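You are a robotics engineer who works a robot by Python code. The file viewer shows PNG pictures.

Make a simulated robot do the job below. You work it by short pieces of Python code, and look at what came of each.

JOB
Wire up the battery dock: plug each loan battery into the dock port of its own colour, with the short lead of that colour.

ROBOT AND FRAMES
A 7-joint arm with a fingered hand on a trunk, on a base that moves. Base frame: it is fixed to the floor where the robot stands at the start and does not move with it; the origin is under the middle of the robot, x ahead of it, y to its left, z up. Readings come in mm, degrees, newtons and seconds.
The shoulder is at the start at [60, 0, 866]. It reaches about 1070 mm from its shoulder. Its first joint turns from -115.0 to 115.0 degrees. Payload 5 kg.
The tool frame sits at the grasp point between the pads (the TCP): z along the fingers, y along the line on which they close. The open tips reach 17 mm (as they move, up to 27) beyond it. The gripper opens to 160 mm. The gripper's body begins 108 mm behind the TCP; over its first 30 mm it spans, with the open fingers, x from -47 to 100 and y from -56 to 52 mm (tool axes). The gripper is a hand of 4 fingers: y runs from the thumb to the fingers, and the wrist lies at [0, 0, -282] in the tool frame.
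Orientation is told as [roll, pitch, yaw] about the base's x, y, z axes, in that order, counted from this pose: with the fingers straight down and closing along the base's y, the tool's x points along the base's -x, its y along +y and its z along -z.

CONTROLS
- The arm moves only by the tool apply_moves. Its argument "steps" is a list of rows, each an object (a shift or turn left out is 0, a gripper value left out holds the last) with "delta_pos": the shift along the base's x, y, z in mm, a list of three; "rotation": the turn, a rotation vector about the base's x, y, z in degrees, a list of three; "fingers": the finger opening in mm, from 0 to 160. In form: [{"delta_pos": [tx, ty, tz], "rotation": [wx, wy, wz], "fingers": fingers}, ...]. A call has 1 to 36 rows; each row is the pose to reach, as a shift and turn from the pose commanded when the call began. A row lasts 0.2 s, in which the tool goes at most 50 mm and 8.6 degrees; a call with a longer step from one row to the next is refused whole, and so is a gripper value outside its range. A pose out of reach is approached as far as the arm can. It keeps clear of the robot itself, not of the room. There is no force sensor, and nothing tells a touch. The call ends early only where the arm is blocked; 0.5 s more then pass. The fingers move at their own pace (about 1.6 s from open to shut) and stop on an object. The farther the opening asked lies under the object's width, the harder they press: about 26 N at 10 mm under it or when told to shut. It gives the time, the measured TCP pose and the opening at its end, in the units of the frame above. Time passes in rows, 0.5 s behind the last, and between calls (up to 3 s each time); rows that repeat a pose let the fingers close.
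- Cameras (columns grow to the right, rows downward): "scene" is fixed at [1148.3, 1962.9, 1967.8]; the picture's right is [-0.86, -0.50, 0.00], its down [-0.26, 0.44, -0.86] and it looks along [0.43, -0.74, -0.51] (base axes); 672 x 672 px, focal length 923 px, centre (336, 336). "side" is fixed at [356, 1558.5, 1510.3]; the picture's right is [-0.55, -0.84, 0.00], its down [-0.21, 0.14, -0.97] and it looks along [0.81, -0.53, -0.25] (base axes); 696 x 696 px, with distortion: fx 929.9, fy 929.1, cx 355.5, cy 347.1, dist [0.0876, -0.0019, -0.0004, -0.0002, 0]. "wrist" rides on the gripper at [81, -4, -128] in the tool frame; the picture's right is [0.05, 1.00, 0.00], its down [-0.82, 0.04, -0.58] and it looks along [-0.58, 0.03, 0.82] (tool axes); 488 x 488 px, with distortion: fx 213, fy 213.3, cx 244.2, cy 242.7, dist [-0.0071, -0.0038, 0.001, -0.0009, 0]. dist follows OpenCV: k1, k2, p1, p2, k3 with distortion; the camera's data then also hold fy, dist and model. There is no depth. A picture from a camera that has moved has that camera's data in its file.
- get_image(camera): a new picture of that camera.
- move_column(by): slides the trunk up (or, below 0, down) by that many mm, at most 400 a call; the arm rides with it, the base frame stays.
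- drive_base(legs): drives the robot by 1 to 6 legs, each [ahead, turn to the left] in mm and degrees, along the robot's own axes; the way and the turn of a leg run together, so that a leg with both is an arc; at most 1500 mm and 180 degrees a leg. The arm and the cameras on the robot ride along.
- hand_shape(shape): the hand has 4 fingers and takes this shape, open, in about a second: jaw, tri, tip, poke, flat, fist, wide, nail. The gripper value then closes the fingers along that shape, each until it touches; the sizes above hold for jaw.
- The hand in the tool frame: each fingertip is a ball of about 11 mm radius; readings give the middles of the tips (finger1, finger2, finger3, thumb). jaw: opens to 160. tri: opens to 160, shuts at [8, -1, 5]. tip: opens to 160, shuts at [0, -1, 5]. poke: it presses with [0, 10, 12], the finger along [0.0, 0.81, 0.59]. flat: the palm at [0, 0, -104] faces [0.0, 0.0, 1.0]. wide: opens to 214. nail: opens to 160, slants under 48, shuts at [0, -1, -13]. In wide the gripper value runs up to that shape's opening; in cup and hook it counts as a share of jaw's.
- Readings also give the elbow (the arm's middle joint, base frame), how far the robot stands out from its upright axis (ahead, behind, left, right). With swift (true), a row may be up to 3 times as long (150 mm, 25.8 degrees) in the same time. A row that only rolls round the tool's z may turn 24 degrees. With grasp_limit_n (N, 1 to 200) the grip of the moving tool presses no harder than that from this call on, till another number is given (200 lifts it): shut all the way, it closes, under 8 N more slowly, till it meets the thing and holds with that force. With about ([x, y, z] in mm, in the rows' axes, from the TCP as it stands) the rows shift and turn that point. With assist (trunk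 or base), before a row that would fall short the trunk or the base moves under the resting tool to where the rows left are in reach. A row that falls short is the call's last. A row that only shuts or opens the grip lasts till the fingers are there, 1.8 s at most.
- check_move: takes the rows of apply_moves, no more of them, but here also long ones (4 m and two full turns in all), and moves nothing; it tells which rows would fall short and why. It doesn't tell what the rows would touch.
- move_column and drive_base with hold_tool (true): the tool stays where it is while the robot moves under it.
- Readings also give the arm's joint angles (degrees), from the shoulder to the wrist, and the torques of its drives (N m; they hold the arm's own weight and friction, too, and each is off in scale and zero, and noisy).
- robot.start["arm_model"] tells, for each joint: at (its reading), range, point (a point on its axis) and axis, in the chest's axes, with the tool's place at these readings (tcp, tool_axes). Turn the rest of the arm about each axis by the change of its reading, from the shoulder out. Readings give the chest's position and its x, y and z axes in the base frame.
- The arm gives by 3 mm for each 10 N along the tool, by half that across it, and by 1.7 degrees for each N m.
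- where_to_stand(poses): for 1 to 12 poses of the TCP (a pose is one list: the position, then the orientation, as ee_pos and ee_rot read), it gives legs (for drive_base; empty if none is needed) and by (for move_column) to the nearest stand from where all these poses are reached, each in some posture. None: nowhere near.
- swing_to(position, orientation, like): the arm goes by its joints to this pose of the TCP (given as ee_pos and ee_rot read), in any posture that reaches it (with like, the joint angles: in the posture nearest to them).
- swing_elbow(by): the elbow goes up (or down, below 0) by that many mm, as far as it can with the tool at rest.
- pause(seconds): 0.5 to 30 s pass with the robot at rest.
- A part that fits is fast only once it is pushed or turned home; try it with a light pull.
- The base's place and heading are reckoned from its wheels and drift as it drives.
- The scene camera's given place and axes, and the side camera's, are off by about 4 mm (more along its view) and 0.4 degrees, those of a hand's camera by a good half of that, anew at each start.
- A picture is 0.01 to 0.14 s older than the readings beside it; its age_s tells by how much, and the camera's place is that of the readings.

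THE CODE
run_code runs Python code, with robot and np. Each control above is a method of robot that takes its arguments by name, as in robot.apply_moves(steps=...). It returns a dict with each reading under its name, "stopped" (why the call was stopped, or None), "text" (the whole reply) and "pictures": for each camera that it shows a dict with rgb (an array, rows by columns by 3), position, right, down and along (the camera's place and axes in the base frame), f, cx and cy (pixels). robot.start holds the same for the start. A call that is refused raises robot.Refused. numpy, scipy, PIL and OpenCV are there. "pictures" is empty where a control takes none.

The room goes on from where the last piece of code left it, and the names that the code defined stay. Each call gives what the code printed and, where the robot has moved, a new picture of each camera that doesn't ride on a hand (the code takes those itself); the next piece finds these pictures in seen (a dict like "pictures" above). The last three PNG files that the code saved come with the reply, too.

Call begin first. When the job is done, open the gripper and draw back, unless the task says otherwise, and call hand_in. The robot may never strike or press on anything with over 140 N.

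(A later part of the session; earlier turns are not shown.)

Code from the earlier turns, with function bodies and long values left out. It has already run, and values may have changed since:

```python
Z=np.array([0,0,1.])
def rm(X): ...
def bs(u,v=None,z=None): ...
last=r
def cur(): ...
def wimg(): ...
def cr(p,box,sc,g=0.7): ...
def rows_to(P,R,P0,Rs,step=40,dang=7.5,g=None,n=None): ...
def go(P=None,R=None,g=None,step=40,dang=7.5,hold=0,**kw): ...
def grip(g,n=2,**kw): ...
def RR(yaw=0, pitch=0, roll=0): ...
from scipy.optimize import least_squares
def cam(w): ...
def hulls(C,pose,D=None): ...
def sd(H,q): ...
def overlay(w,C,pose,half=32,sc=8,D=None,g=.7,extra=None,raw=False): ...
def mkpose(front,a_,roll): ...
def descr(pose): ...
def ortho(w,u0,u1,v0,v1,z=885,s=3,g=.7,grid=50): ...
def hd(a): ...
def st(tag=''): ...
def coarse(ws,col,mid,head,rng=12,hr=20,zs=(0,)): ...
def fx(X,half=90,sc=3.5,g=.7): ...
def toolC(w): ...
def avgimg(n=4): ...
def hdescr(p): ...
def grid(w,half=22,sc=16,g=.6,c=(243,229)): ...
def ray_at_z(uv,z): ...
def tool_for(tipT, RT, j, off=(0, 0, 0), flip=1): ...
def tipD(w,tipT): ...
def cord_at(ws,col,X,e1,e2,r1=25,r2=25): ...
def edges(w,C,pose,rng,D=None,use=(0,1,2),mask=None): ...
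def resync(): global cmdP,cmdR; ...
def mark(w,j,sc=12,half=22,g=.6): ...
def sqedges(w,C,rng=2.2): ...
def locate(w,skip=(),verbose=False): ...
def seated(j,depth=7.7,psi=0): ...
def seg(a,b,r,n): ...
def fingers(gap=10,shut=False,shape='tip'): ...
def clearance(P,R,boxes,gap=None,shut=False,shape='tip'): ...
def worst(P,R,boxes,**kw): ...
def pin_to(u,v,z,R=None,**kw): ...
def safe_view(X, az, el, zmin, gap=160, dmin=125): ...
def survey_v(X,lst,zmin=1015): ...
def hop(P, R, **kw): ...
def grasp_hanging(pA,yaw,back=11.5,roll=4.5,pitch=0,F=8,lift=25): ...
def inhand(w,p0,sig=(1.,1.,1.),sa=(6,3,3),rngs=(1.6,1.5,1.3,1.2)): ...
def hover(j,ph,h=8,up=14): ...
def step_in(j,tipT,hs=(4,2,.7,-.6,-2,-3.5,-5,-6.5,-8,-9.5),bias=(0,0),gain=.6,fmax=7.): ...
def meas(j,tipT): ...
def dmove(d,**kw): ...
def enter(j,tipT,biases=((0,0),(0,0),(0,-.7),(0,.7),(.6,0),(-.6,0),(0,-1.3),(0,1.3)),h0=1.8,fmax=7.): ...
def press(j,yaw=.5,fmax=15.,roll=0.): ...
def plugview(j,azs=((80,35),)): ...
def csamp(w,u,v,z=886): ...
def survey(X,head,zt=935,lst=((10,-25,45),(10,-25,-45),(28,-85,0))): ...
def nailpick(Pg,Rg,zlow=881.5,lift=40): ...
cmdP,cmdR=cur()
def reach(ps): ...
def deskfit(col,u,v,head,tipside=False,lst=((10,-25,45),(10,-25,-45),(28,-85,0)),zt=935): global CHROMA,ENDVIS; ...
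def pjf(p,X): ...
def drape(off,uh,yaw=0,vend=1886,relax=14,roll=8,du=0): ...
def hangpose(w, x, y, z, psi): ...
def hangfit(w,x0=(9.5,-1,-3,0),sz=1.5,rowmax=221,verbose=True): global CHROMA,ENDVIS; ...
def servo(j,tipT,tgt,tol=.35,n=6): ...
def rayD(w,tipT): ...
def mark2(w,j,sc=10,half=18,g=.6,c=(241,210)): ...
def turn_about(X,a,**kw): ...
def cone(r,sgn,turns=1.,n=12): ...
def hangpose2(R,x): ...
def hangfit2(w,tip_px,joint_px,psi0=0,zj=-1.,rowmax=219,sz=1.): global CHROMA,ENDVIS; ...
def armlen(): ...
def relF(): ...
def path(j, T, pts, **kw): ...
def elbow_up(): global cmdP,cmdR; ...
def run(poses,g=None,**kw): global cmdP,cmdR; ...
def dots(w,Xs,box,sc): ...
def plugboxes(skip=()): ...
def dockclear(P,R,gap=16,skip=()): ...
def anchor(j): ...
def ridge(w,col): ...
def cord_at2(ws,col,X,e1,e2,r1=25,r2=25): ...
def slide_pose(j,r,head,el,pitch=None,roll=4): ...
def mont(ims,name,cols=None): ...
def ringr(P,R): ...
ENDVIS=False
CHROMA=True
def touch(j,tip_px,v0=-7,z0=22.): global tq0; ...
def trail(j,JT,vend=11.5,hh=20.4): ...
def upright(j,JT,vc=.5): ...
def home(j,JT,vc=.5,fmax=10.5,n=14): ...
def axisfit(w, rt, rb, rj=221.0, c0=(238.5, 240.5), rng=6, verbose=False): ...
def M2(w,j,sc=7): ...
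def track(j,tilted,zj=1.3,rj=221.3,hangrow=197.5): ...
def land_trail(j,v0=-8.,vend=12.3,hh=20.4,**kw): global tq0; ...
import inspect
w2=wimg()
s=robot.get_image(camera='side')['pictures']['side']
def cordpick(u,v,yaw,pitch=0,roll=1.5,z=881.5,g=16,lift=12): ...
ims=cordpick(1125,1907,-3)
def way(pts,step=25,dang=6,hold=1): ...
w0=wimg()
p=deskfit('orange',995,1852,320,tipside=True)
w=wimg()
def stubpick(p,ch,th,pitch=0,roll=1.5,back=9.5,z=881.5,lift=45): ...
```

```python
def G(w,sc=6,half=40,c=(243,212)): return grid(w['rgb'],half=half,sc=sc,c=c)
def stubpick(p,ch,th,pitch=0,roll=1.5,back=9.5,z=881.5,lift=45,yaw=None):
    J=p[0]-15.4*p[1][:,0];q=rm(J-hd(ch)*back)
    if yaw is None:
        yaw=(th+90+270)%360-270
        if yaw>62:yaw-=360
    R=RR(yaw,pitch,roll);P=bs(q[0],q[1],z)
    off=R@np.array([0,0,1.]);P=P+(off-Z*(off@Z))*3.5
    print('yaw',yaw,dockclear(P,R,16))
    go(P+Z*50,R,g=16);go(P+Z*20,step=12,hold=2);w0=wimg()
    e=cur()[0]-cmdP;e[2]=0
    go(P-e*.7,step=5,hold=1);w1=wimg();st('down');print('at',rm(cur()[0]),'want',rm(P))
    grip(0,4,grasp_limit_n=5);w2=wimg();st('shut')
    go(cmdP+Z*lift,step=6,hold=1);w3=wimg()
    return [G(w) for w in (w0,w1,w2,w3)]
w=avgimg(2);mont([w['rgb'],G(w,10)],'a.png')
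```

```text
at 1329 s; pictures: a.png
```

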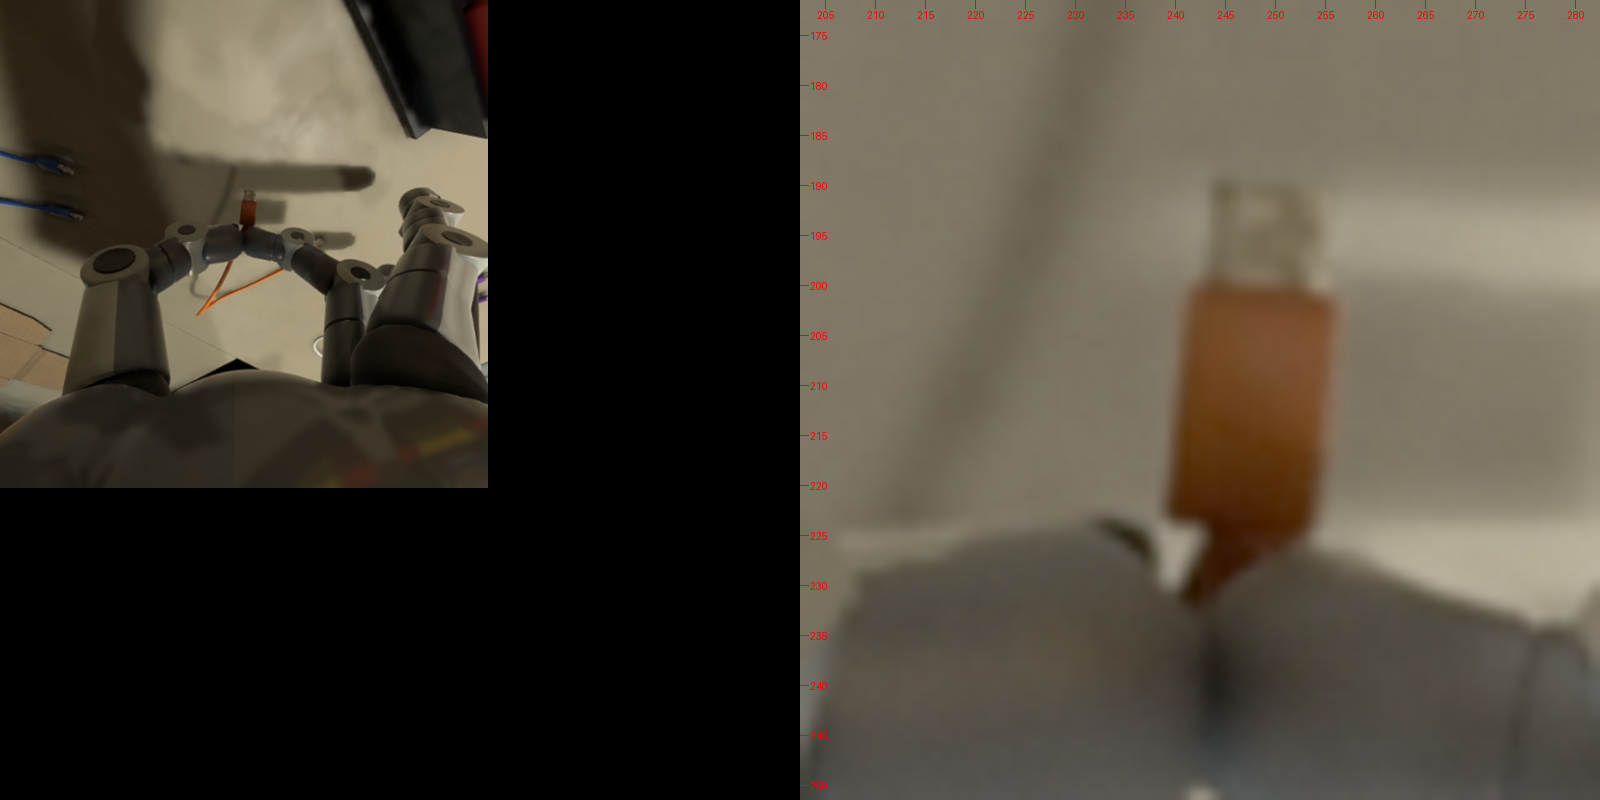

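```python
way([(bs(1040,1825,950),RR(25,5,3)),(bs(1130,1790,985),RR(5,15,7)),(bs(1230,1770,995),RR(0,20,10)),(bs(1350,1765,995),RR(0,20,10))],hold=2)
w=avgimg(2);locate(w,verbose=True);s=robot.get_image(camera='side')['pictures']['side']
print(rm(toolC(w)[0]),last['joint angles'])
mont([w['rgb'],G(w,7),cr(s['rgb'],(300,260,440,400),4)],'a.png')
```

```text
Traceback (most recent call last):
  File "code188", line 2, in <module>
    w=avgimg(2);locate(w,verbose=True);s=robot.get_image(camera='side')['pictures']['side']
                ~~~~~~^^^^^^^^^^^^^^^^
  File "code62", line 30, in locate
    for j,c in enumerate(sockets()):
                         ~~~~~~~^^
  File "code15", line 3, in sockets
    def sockets(): return [np.array([i*G['p'],0,0.]) for i in range(9)]+[np.array(b) for b in G['bat']]
                                       ~^^^^^
TypeError: 'function' object is not subscriptable
at 1333 s; pictures: scene, side
```

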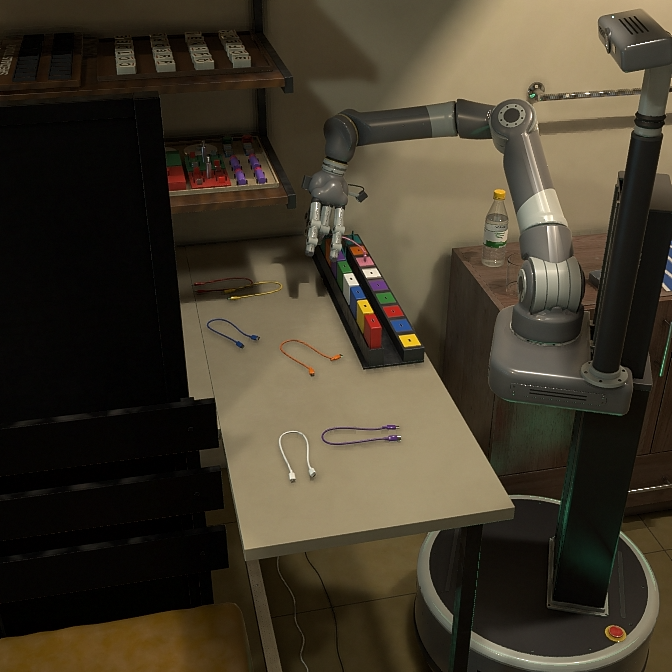

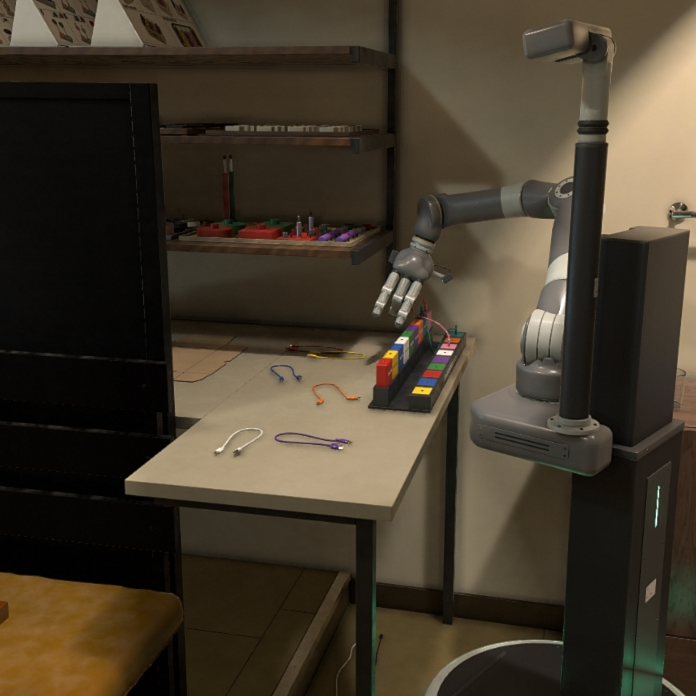

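```python
import linecache,re,gc
GP=G;del G
hits=[o for o in gc.get_objects() if isinstance(o,dict) and 'bat' in o and 'p' in o]
print(len(hits),hits[:2])
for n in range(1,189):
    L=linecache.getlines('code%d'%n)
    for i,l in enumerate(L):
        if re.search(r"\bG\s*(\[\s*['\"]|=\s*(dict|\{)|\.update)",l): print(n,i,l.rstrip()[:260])
```

```text
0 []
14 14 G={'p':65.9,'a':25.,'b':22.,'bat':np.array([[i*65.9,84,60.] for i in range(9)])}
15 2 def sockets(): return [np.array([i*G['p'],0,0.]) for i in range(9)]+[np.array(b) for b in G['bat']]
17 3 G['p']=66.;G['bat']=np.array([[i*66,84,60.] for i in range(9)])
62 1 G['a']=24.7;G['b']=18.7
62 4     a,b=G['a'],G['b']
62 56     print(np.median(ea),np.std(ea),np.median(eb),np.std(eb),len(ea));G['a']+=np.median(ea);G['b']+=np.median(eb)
at 1333 s; pictures: none, as the robot has not moved
```

```python
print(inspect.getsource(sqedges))
Es=[o['E'] for o in gc.get_objects() if isinstance(o,dict) and 'E' in o and 'ns' in o and len(o['E'])>20]
print(len(Es))
X_=np.array([e[0] for E_ in Es[-8:] for e in E_]);du=np.abs((X_[:,0]+33)%66-33);dv=np.abs(X_[:,1])
from collections import Counter
print(Counter(np.round(du,3)).most_common(3),Counter(np.round(dv,3)).most_common(3))
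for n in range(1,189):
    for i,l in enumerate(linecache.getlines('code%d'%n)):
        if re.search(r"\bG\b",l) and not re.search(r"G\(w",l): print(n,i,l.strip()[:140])
```

```text
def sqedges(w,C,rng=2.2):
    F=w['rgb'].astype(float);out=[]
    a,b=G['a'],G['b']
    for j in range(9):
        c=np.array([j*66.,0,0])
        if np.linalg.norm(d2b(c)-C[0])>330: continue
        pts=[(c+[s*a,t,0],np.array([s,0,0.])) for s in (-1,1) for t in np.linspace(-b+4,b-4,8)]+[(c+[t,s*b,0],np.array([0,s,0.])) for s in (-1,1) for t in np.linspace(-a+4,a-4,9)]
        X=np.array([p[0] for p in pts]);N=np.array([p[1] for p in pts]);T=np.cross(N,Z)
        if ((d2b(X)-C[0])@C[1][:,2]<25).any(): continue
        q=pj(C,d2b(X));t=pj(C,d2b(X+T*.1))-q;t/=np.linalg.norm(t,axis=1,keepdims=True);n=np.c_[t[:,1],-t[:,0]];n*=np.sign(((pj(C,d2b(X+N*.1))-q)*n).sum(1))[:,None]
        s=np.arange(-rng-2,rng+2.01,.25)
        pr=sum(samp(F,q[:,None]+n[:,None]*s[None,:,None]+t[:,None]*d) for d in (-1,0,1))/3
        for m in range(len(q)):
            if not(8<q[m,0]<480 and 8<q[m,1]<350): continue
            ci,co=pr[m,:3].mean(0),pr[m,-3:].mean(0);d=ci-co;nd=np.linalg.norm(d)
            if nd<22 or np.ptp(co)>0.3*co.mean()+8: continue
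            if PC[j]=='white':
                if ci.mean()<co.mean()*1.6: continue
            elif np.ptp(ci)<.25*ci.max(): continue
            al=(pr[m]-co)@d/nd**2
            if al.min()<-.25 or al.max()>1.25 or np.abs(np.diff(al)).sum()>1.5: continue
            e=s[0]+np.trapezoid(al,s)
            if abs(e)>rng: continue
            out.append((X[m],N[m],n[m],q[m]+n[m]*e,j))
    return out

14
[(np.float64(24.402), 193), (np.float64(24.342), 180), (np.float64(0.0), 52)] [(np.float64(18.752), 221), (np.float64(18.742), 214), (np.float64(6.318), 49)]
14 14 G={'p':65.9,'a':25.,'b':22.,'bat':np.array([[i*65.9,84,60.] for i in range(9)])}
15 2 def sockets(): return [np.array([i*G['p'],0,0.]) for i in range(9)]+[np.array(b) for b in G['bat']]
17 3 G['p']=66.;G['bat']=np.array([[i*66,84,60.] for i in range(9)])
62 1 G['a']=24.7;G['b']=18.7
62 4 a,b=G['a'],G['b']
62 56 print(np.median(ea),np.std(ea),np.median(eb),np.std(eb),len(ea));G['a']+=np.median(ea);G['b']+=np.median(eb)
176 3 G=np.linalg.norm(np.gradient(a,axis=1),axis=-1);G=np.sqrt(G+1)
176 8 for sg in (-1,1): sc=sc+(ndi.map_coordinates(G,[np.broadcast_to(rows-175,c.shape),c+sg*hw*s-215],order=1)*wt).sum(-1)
at 1333 s; pictures: none, as the robot has not moved
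```

```python
print([np.round(np.abs((np.array([e[0] for e in E_])[:,0]+33)%66-33).max(),3) for E_ in Es], 'w2' , np.round(np.abs((np.array([e[0] for e in w2['E']])[:,0]+33)%66-33).max(),3) if 'E' in w2 else None)
G={'p':66.,'a':24.342,'b':18.742,'bat':np.array([[i*66,84,60.] for i in range(9)])}
def GP(w,sc=6,half=40,c=(243,212)): return grid(w['rgb'],half=half,sc=sc,c=c)
def stubpick(p,ch,th,pitch=0,roll=1.5,back=9.5,z=881.5,lift=45,yaw=None):
    J=p[0]-15.4*p[1][:,0];q=rm(J-hd(ch)*back)
    if yaw is None:
        yaw=(th+90+270)%360-270
        if yaw>62:yaw-=360
    R=RR(yaw,pitch,roll);P=bs(q[0],q[1],z)
    off=R@np.array([0,0,1.]);P=P+(off-Z*(off@Z))*3.5
    print('yaw',yaw,dockclear(P,R,16))
    go(P+Z*50,R,g=16);go(P+Z*20,step=12,hold=2);w0=wimg()
    e=cur()[0]-cmdP;e[2]=0
    go(P-e*.7,step=5,hold=1);w1=wimg();st('down');print('at',rm(cur()[0]),'want',rm(P))
    grip(0,4,grasp_limit_n=5);w2=wimg();st('shut')
    go(cmdP+Z*lift,step=6,hold=1);w3=wimg()
    return [GP(w) for w in (w0,w1,w2,w3)]
w=avgimg(2);locate(w,verbose=True)
grip(16,3,grasp_limit_n=200)
way([(bs(1130,1780,1010),RR(0,15,5)),(bs(1020,1860,990),RR(0,5,0))],step=45);w=wimg()
mont([w['rgb'],ortho(w,880,1130,1730,1980,s=3)],'a.png')
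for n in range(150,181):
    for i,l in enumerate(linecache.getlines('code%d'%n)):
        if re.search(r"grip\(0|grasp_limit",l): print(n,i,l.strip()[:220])
```

```text
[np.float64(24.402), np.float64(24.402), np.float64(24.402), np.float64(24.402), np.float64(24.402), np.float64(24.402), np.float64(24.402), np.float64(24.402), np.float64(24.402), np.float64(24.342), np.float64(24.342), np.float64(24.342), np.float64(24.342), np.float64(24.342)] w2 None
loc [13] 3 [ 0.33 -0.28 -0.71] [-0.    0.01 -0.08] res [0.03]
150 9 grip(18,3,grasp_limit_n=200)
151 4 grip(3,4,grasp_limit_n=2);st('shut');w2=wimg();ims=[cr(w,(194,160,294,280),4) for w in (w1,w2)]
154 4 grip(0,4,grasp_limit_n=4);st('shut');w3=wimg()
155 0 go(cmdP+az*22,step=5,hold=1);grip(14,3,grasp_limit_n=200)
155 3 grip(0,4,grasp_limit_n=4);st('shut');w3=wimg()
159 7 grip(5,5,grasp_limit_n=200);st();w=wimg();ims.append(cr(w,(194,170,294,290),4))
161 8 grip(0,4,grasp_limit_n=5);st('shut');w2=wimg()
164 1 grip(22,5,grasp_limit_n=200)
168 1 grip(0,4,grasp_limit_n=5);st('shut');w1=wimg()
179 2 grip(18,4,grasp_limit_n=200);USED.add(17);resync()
at 1337 s; pictures: scene, side, a.png
```

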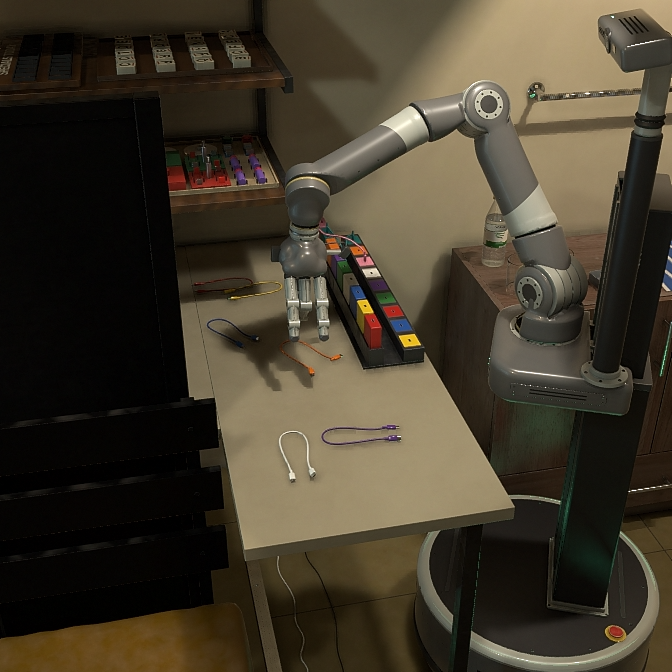

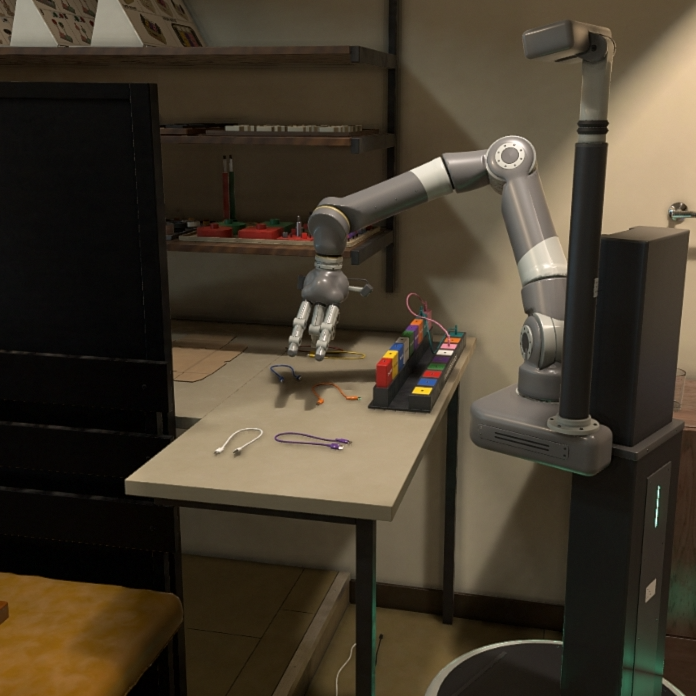

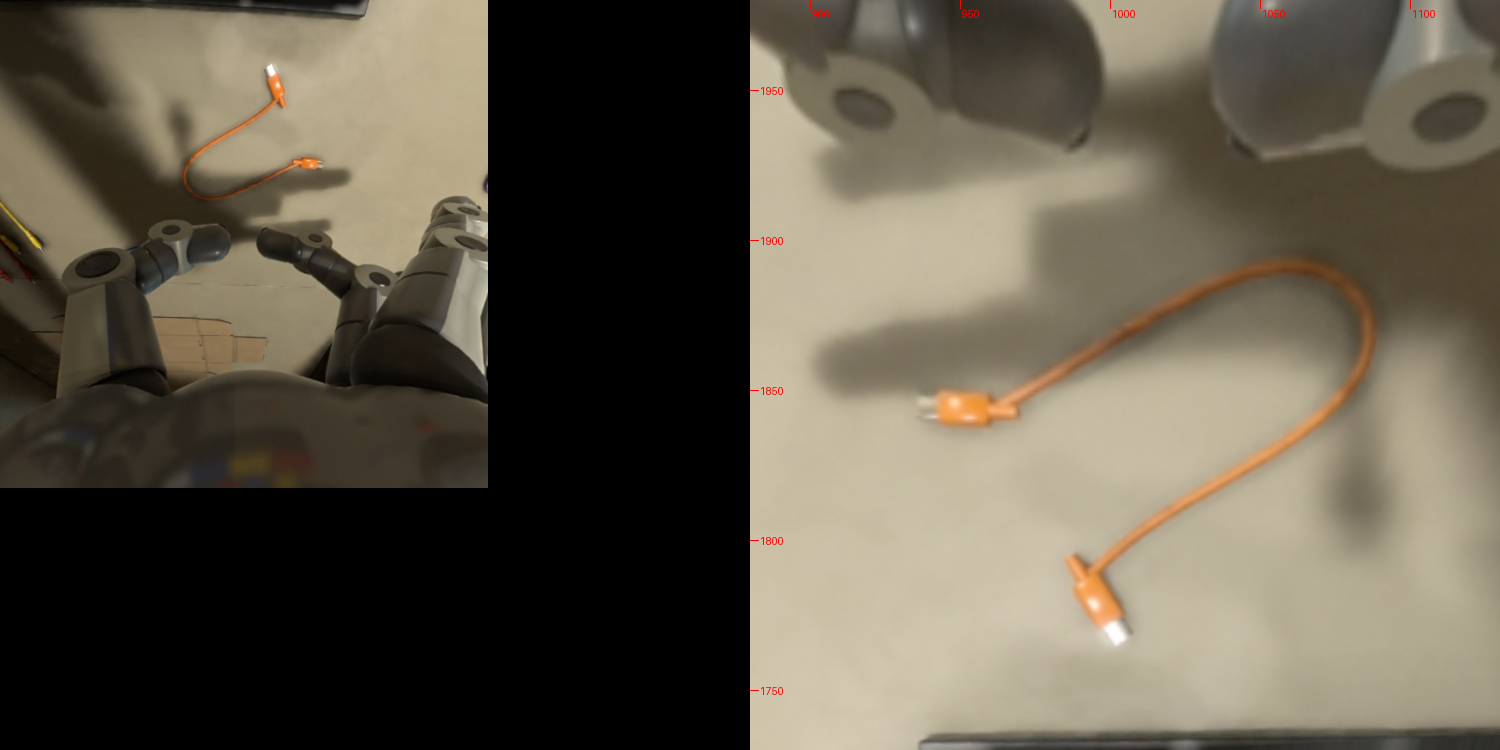

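```python
def tipd(): return last['fingertips'][1][1]-last['fingertips'][3][1]
def sink(P,zt=879.8,verbose=True):
    # go down until the measured height is zt
    P=P.copy();P[2]=zt+4;go(P,step=5,hold=1)
    for k in range(3):
        e=cur()[0]-cmdP;Q=P-e*[.7,.7,0];Q[2]=zt-np.clip(e[2],-2.5,1.2)
        go(Q,step=3,hold=1)
        if abs(cur()[0][2]-zt)<.5:break
    if verbose:print('sunk',rm(cur()[0]),'cmd',rm(cmdP),'tq',last['joint torques'][1])
def cordpick(u,v,yaw,pitch=0,roll=1.5,z=879.8,g=16,lift=12):
    R=RR(yaw,pitch,roll);P=bs(u,v,z)
    go(P+Z*45,R,g=g);go(P+Z*20,step=12,hold=1);w0=wimg();print('tq free',last['joint torques'][1])
    sink(P,z);w1=wimg()
    grip(0,4,grasp_limit_n=5);w2=wimg();print('shut',tipd(),rm(cur()[0]),last['joint torques'][1])
    go(cmdP+Z*lift,step=6,hold=1);w3=wimg();print('lifted',tipd())
    return [cr(w,(164,110,324,270),3) for w in (w0,w1,w2,w3)]
ims=cordpick(985.7,1857,-63,lift=5)
go(cmdP+hd(27)*50,step=8,hold=1);w=wimg();ims.append(cr(w,(164,110,324,270),3));print(tipd())
mont(ims,'a.png')
```

```text
tq free -19.86
sunk [ 986.73 1856.15  879.5 ] cmd [ 986.62 1857.5   880.1 ] tq -20.69
shut 18.1 [ 985.46 1857.88  879.7 ] -20.14
lifted 18.1
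18.1
at 1347 s; pictures: scene, side, a.png
```

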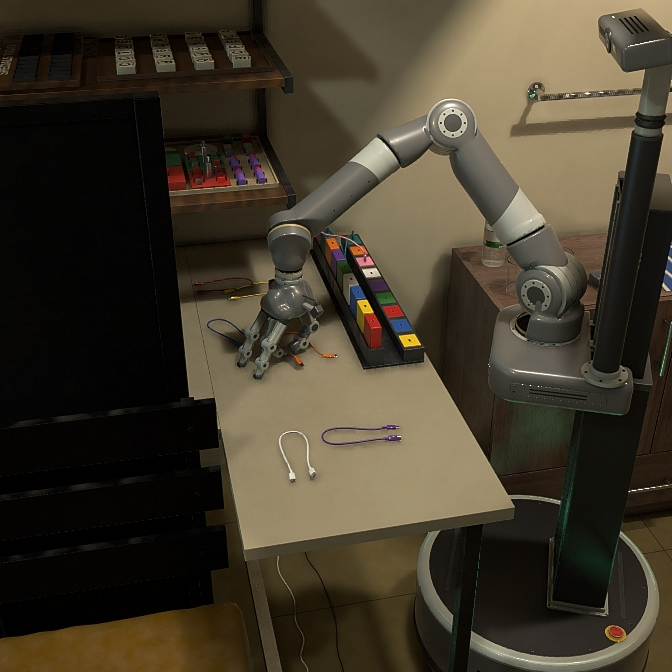

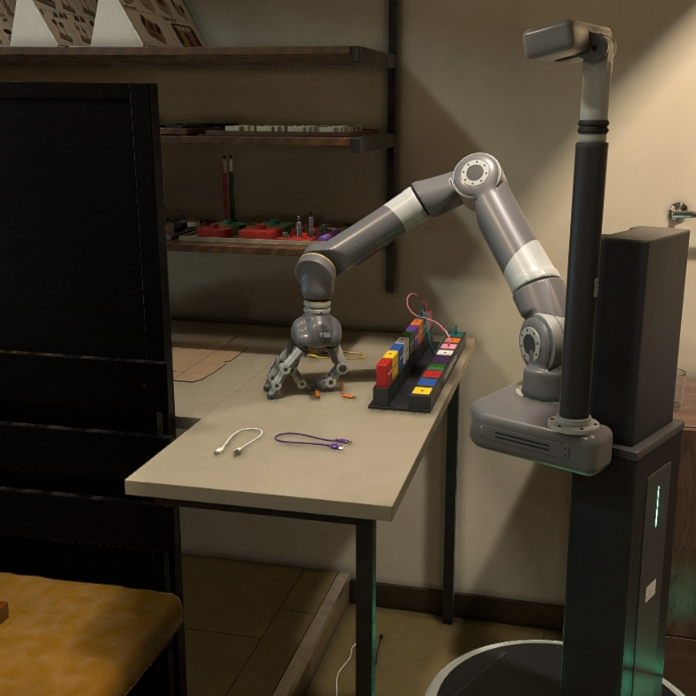

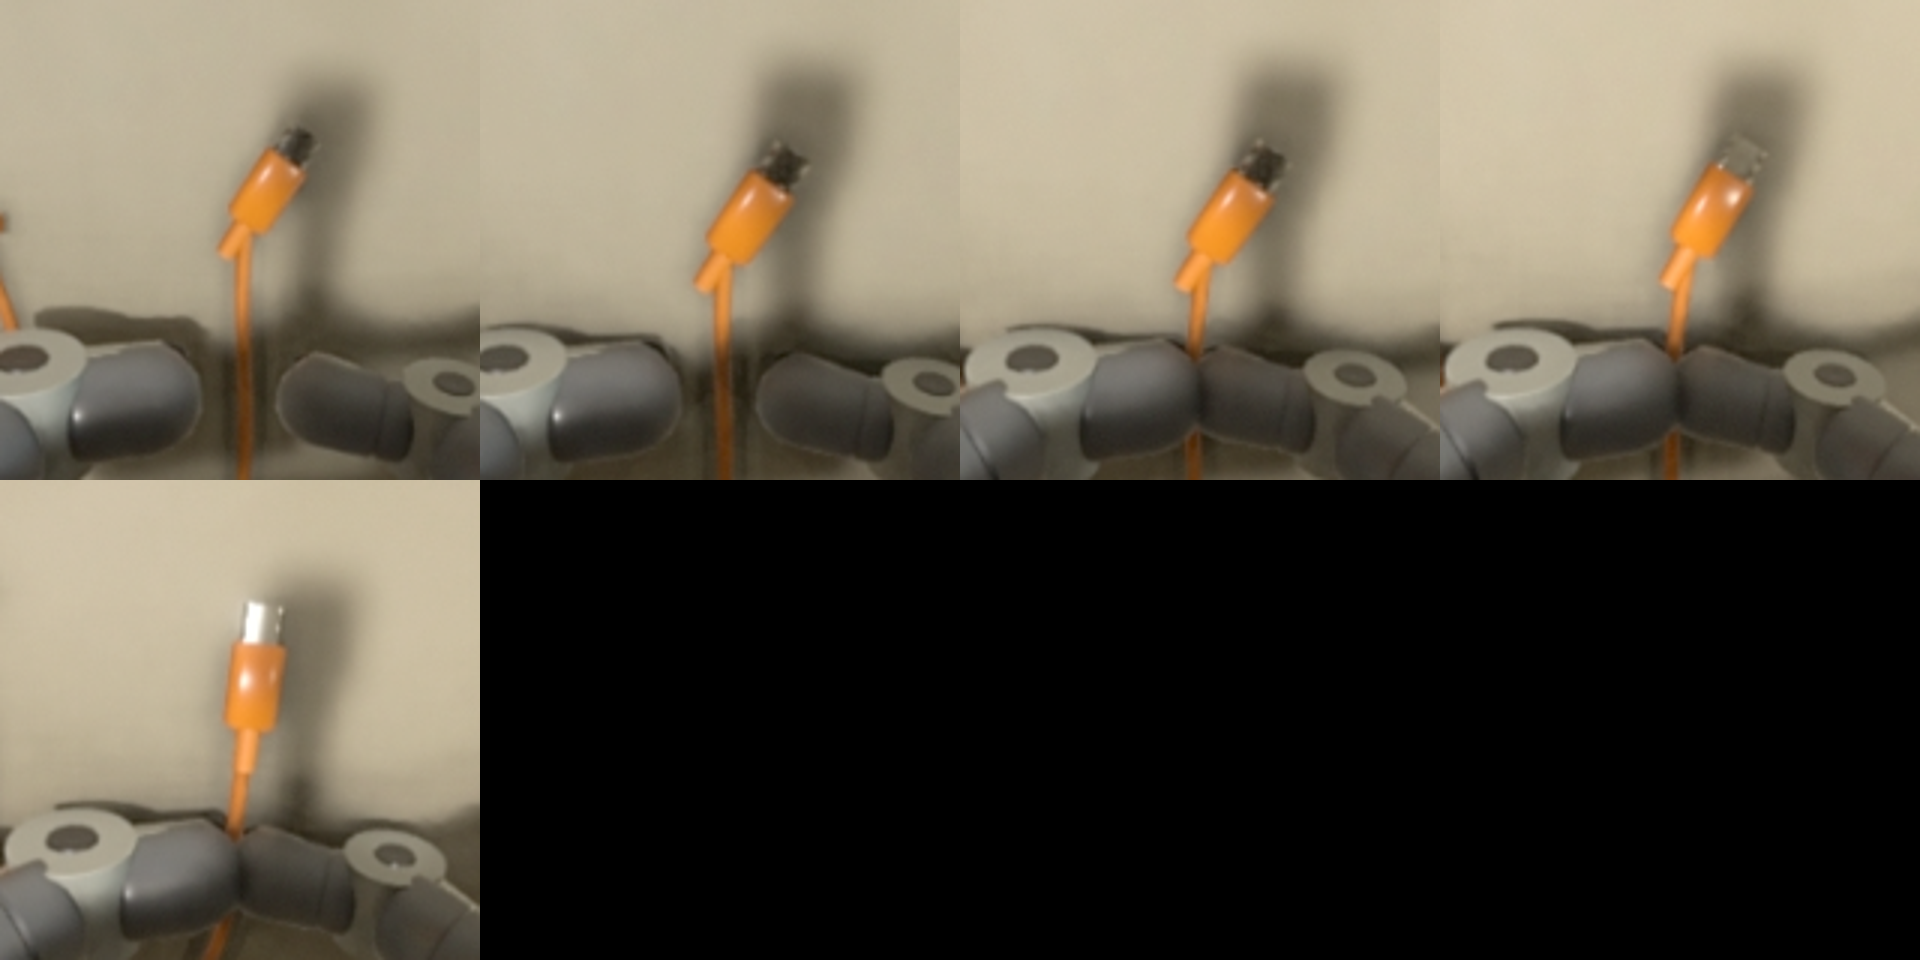

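```python
def flatpose(x,z=885.7): return mkpose(bs(x[0],x[1],z)+hd(x[2])*7.7,hd(x[2]),0)
def flatfit(w,col,u,v,head,rng=8,z=885.7):
    global ENDVIS,CHROMA
    ENDVIS=False;CHROMA=col!='white'
    m,h=coarse([w],col,bs(u,v,z),head,rng=rng);C=cam(w);best=None
    for dh in (-8,0,8):
        x=np.r_[rm(m)[:2],h+dh]
        for r_ in (5,3.5,2.5,2,1.5,1.3):
            e=edges(w,C,flatpose(x,z),r_)
            def f(x):
                Hs=hulls(C,flatpose(x,z));return np.concatenate([sd(Hs[k],e[e[:,0]==k,1:3])*np.sqrt(e[e[:,0]==k,3]) for k in range(3) if (e[:,0]==k).any()])
            x=least_squares(f,x,loss='soft_l1',f_scale=.5,diff_step=1e-5).x
        sc=np.exp(-(f(x)/.5)**2).sum()
        if best is None or sc>best[0]:best=(sc,x)
    print('flat',best[1],round(best[0],1));return flatpose(best[1],z),best[1]
go(cmdP-Z*4.5,step=3,hold=1);grip(16,4,grasp_limit_n=200);go(cmdP+Z*14+hd(207)*10,step=5,hold=2);w=avgimg(2)
q=rm(cmdP+hd(207)*28)
p,x=flatfit(w,'orange',q[0],q[1],205)
mont([overlay(w,cam(w),p,half=40,sc=8),ortho(w,q[0]-35,q[0]+45,q[1]-30,q[1]+40,z=885.5,s=9,grid=10)],'a.png')
```

```text
coarse 0.97 [ 989.51 1863.37  885.7 ] 200.0
flat [ 991.8  1863.12  208.3 ] 81.1
at 1351 s; pictures: scene, side, a.png
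```

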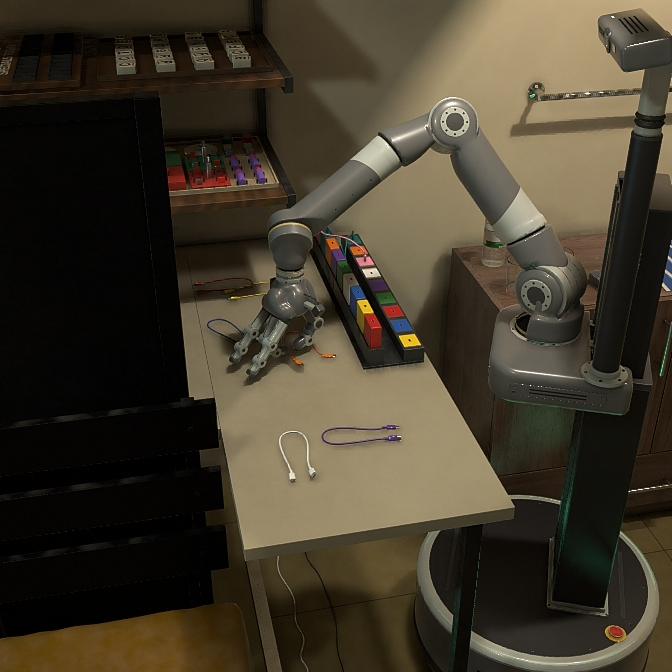

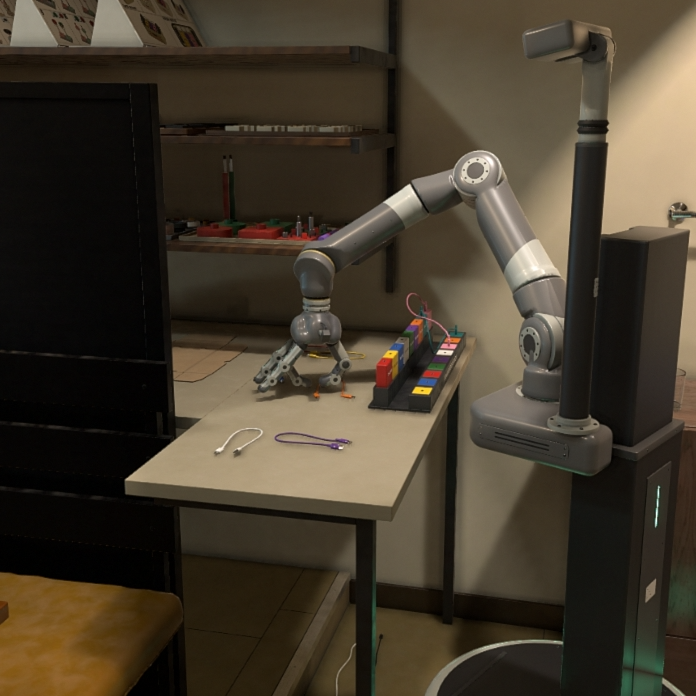

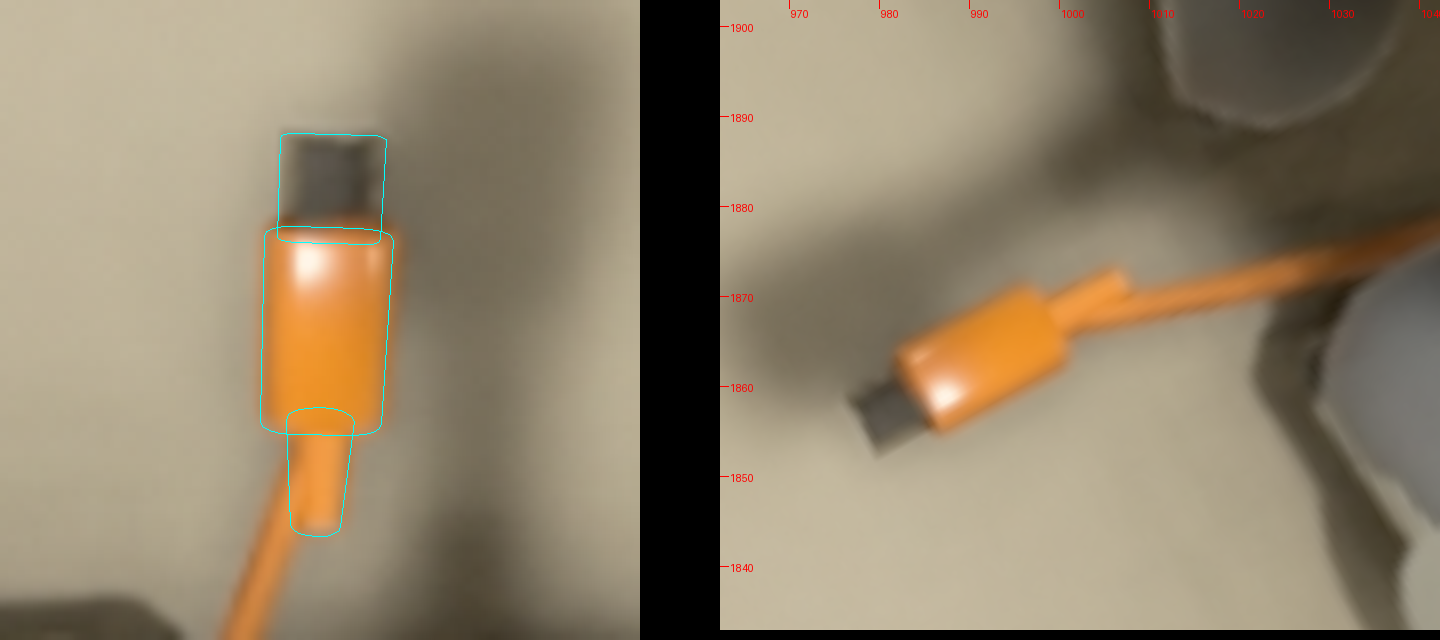

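```python
def stubpick(p,ch,th,pitch=0,roll=1.5,back=9.5,z=879.8,lift=45,yaw=None,up=14):
    J=p[0]-15.4*p[1][:,0];q=rm(J-hd(ch)*back)
    if yaw is None:
        yaw=(th+90+270)%360-270
        if yaw>62:yaw-=360
    R=RR(yaw,pitch,roll);P=bs(q[0],q[1],z)
    off=R@np.array([0,0,1.]);P=P+(off-Z*(off@Z))*3.5
    print('yaw',yaw,dockclear(P,R,16))
    go(P+Z*up,R,step=15,hold=2);w0=wimg()
    sink(P,z);w1=wimg();print('want',rm(P))
    grip(0,4,grasp_limit_n=5);w2=wimg();print('shut',tipd(),rm(cur()[0]),last['joint torques'][1])
    go(cmdP+Z*lift,step=6,hold=3);w3=wimg();print('lifted',tipd())
    return [GP(w) for w in (w0,w1,w2,w3)]
ims=stubpick(p,195,203,back=10);mont(ims,'a.png')
```

```text
yaw -67 (('desk', -6.2, [0, -26, -2]), ('desk', -15.6, [-30, 100, 4]), ('shelf1', 158.8, [0, 0, -290]))
sunk [1007.83 1869.31  879.6 ] cmd [1009.02 1870.35  879.9 ] tq -20.97
want [1008.2  1869.44  879.8 ]
shut 17.9 [1007.75 1871.57  880.7 ] -20.38
lifted 17.9
at 1358 s; pictures: scene, side, a.png
```

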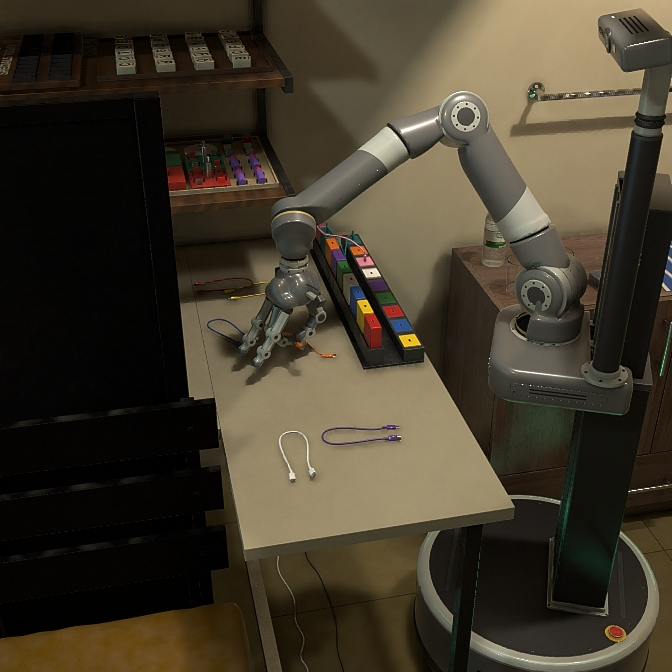

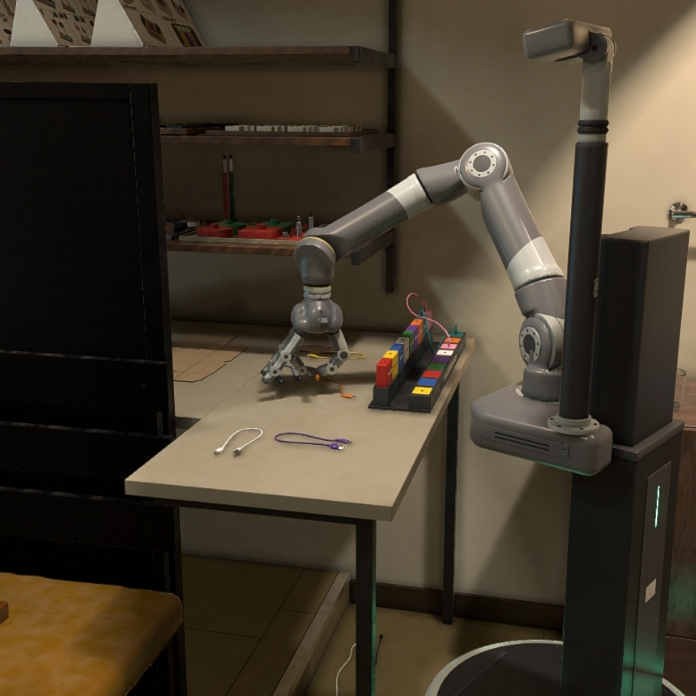

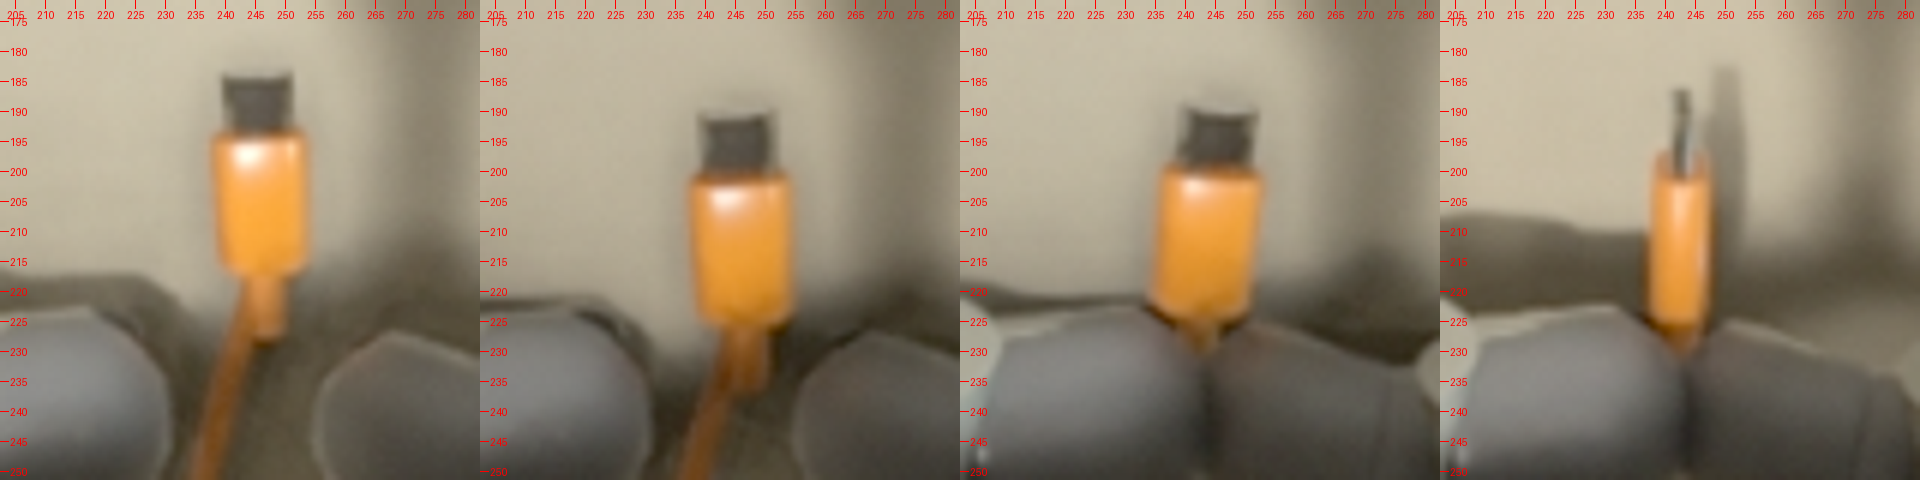

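```python
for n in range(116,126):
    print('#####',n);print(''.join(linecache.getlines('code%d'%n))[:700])
print(ray_at_z((239.6,221.3),1.3),ray_at_z((243,223.5),-5))
mont(fx(cmdP,half=25,sc=12),'f.png')
```

```text
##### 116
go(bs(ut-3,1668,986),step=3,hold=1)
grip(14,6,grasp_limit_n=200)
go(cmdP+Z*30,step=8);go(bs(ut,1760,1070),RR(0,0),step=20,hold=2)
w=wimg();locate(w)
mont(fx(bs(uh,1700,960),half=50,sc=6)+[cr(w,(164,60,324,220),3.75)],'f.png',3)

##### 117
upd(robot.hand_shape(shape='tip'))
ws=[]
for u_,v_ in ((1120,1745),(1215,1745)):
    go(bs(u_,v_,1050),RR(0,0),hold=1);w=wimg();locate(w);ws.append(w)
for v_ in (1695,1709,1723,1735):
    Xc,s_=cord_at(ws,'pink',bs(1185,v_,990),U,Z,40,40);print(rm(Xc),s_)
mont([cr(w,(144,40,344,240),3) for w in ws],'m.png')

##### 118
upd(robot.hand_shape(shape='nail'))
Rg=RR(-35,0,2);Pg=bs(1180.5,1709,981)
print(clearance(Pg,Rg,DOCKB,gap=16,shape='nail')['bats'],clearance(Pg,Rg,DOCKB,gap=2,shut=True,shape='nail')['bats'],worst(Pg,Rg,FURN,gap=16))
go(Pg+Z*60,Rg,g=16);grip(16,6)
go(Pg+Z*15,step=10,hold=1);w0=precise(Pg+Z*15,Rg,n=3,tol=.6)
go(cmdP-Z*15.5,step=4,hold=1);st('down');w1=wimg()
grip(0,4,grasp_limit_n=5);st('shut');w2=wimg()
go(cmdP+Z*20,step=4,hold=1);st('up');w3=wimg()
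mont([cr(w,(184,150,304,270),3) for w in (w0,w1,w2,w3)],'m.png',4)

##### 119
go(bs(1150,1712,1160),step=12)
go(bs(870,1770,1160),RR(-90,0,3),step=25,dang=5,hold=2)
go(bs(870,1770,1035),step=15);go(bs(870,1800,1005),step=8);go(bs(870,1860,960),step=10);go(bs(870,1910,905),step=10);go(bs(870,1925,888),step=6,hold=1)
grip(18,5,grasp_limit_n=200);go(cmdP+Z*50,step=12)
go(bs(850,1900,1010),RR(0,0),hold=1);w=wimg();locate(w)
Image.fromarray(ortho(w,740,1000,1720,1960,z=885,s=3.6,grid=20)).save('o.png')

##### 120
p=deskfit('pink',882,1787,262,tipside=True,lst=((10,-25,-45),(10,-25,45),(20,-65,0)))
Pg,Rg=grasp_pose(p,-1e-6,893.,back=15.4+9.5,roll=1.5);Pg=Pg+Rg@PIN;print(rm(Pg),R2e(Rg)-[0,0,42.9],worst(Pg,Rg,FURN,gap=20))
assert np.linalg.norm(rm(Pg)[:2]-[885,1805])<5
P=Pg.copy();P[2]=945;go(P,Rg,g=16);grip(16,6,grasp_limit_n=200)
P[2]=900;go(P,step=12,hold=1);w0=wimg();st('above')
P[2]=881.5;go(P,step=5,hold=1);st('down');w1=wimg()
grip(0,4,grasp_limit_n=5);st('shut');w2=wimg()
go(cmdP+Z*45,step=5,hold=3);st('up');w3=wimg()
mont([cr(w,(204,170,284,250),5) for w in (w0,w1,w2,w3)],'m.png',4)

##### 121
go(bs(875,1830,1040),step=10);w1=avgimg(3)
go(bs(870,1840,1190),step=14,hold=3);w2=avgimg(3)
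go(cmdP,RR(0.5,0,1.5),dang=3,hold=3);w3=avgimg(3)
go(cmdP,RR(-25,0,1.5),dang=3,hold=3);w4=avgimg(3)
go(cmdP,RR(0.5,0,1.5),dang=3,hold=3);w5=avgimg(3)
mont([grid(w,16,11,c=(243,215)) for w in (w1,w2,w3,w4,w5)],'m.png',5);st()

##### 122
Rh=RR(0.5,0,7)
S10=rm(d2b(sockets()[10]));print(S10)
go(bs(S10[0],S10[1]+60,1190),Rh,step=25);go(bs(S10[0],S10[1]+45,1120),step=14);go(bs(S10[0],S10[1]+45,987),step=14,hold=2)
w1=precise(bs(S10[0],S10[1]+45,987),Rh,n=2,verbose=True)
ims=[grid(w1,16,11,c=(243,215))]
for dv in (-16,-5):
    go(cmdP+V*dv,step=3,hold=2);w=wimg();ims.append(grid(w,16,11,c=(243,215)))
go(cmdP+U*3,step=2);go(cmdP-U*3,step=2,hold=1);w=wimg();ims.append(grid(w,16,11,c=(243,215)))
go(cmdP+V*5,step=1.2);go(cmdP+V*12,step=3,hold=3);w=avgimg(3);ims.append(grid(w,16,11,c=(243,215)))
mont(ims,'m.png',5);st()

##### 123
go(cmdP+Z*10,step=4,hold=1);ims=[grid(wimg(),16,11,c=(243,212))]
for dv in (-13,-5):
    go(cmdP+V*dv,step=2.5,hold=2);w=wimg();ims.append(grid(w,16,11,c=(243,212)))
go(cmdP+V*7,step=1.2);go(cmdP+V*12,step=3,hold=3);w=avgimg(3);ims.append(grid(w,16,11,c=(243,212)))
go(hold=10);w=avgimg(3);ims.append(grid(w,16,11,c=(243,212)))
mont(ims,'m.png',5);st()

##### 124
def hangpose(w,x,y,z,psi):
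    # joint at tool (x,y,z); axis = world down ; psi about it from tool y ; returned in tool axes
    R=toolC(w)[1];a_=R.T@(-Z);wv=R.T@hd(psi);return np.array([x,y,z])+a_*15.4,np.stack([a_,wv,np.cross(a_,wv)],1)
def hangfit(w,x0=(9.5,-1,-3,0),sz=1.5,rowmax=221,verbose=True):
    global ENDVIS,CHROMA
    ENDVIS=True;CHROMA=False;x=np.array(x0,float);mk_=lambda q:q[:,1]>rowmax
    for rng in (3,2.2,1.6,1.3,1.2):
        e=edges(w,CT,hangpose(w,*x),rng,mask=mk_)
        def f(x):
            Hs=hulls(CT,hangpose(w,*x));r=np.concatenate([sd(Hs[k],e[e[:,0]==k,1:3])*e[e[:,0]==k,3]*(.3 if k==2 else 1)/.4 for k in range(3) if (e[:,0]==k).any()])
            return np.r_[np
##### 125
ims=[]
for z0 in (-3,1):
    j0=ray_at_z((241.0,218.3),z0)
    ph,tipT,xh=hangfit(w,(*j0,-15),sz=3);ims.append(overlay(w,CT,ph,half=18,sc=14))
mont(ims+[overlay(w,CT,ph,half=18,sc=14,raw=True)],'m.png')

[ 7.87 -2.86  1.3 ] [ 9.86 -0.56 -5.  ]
at 1358 s; pictures: f.png
```

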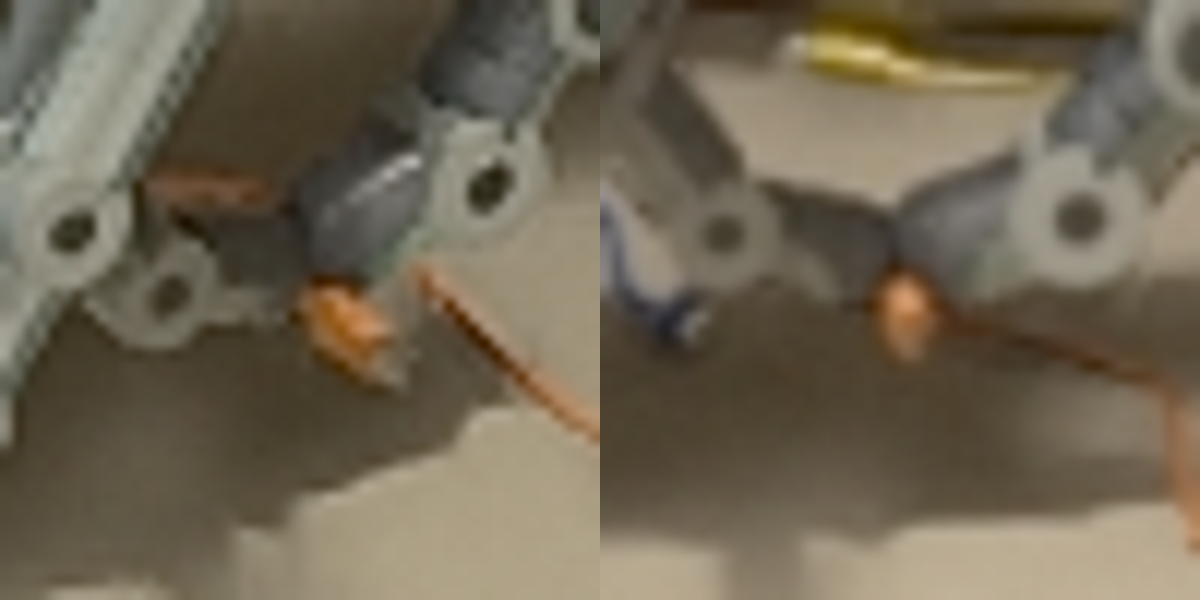

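```python
go(cmdP-Z*25,step=6,hold=1);ims=[GP(wimg())]
P=cmdP.copy();P[2]=882;go(P,step=4,hold=1);ims.append(GP(wimg()))
grip(16,4,grasp_limit_n=200);go(cmdP+Z*14+hd(23)*6,step=5,hold=2);w=avgimg(2);ims.append(GP(w))
q=rm(cmdP+hd(203)*24)
p,x=flatfit(w,'orange',q[0],q[1],203)
mont(ims+[overlay(w,cam(w),p,half=40,sc=6),ortho(w,q[0]-25,q[0]+45,q[1]-25,q[1]+35,z=885.5,s=6.8,grid=10)],'a.png')
```

```text
coarse 1.0 [ 989.68 1861.8   885.7 ] 203.0
flat [ 985.41 1863.06  192.67] 29.0
at 1364 s; pictures: scene, side, a.png
```

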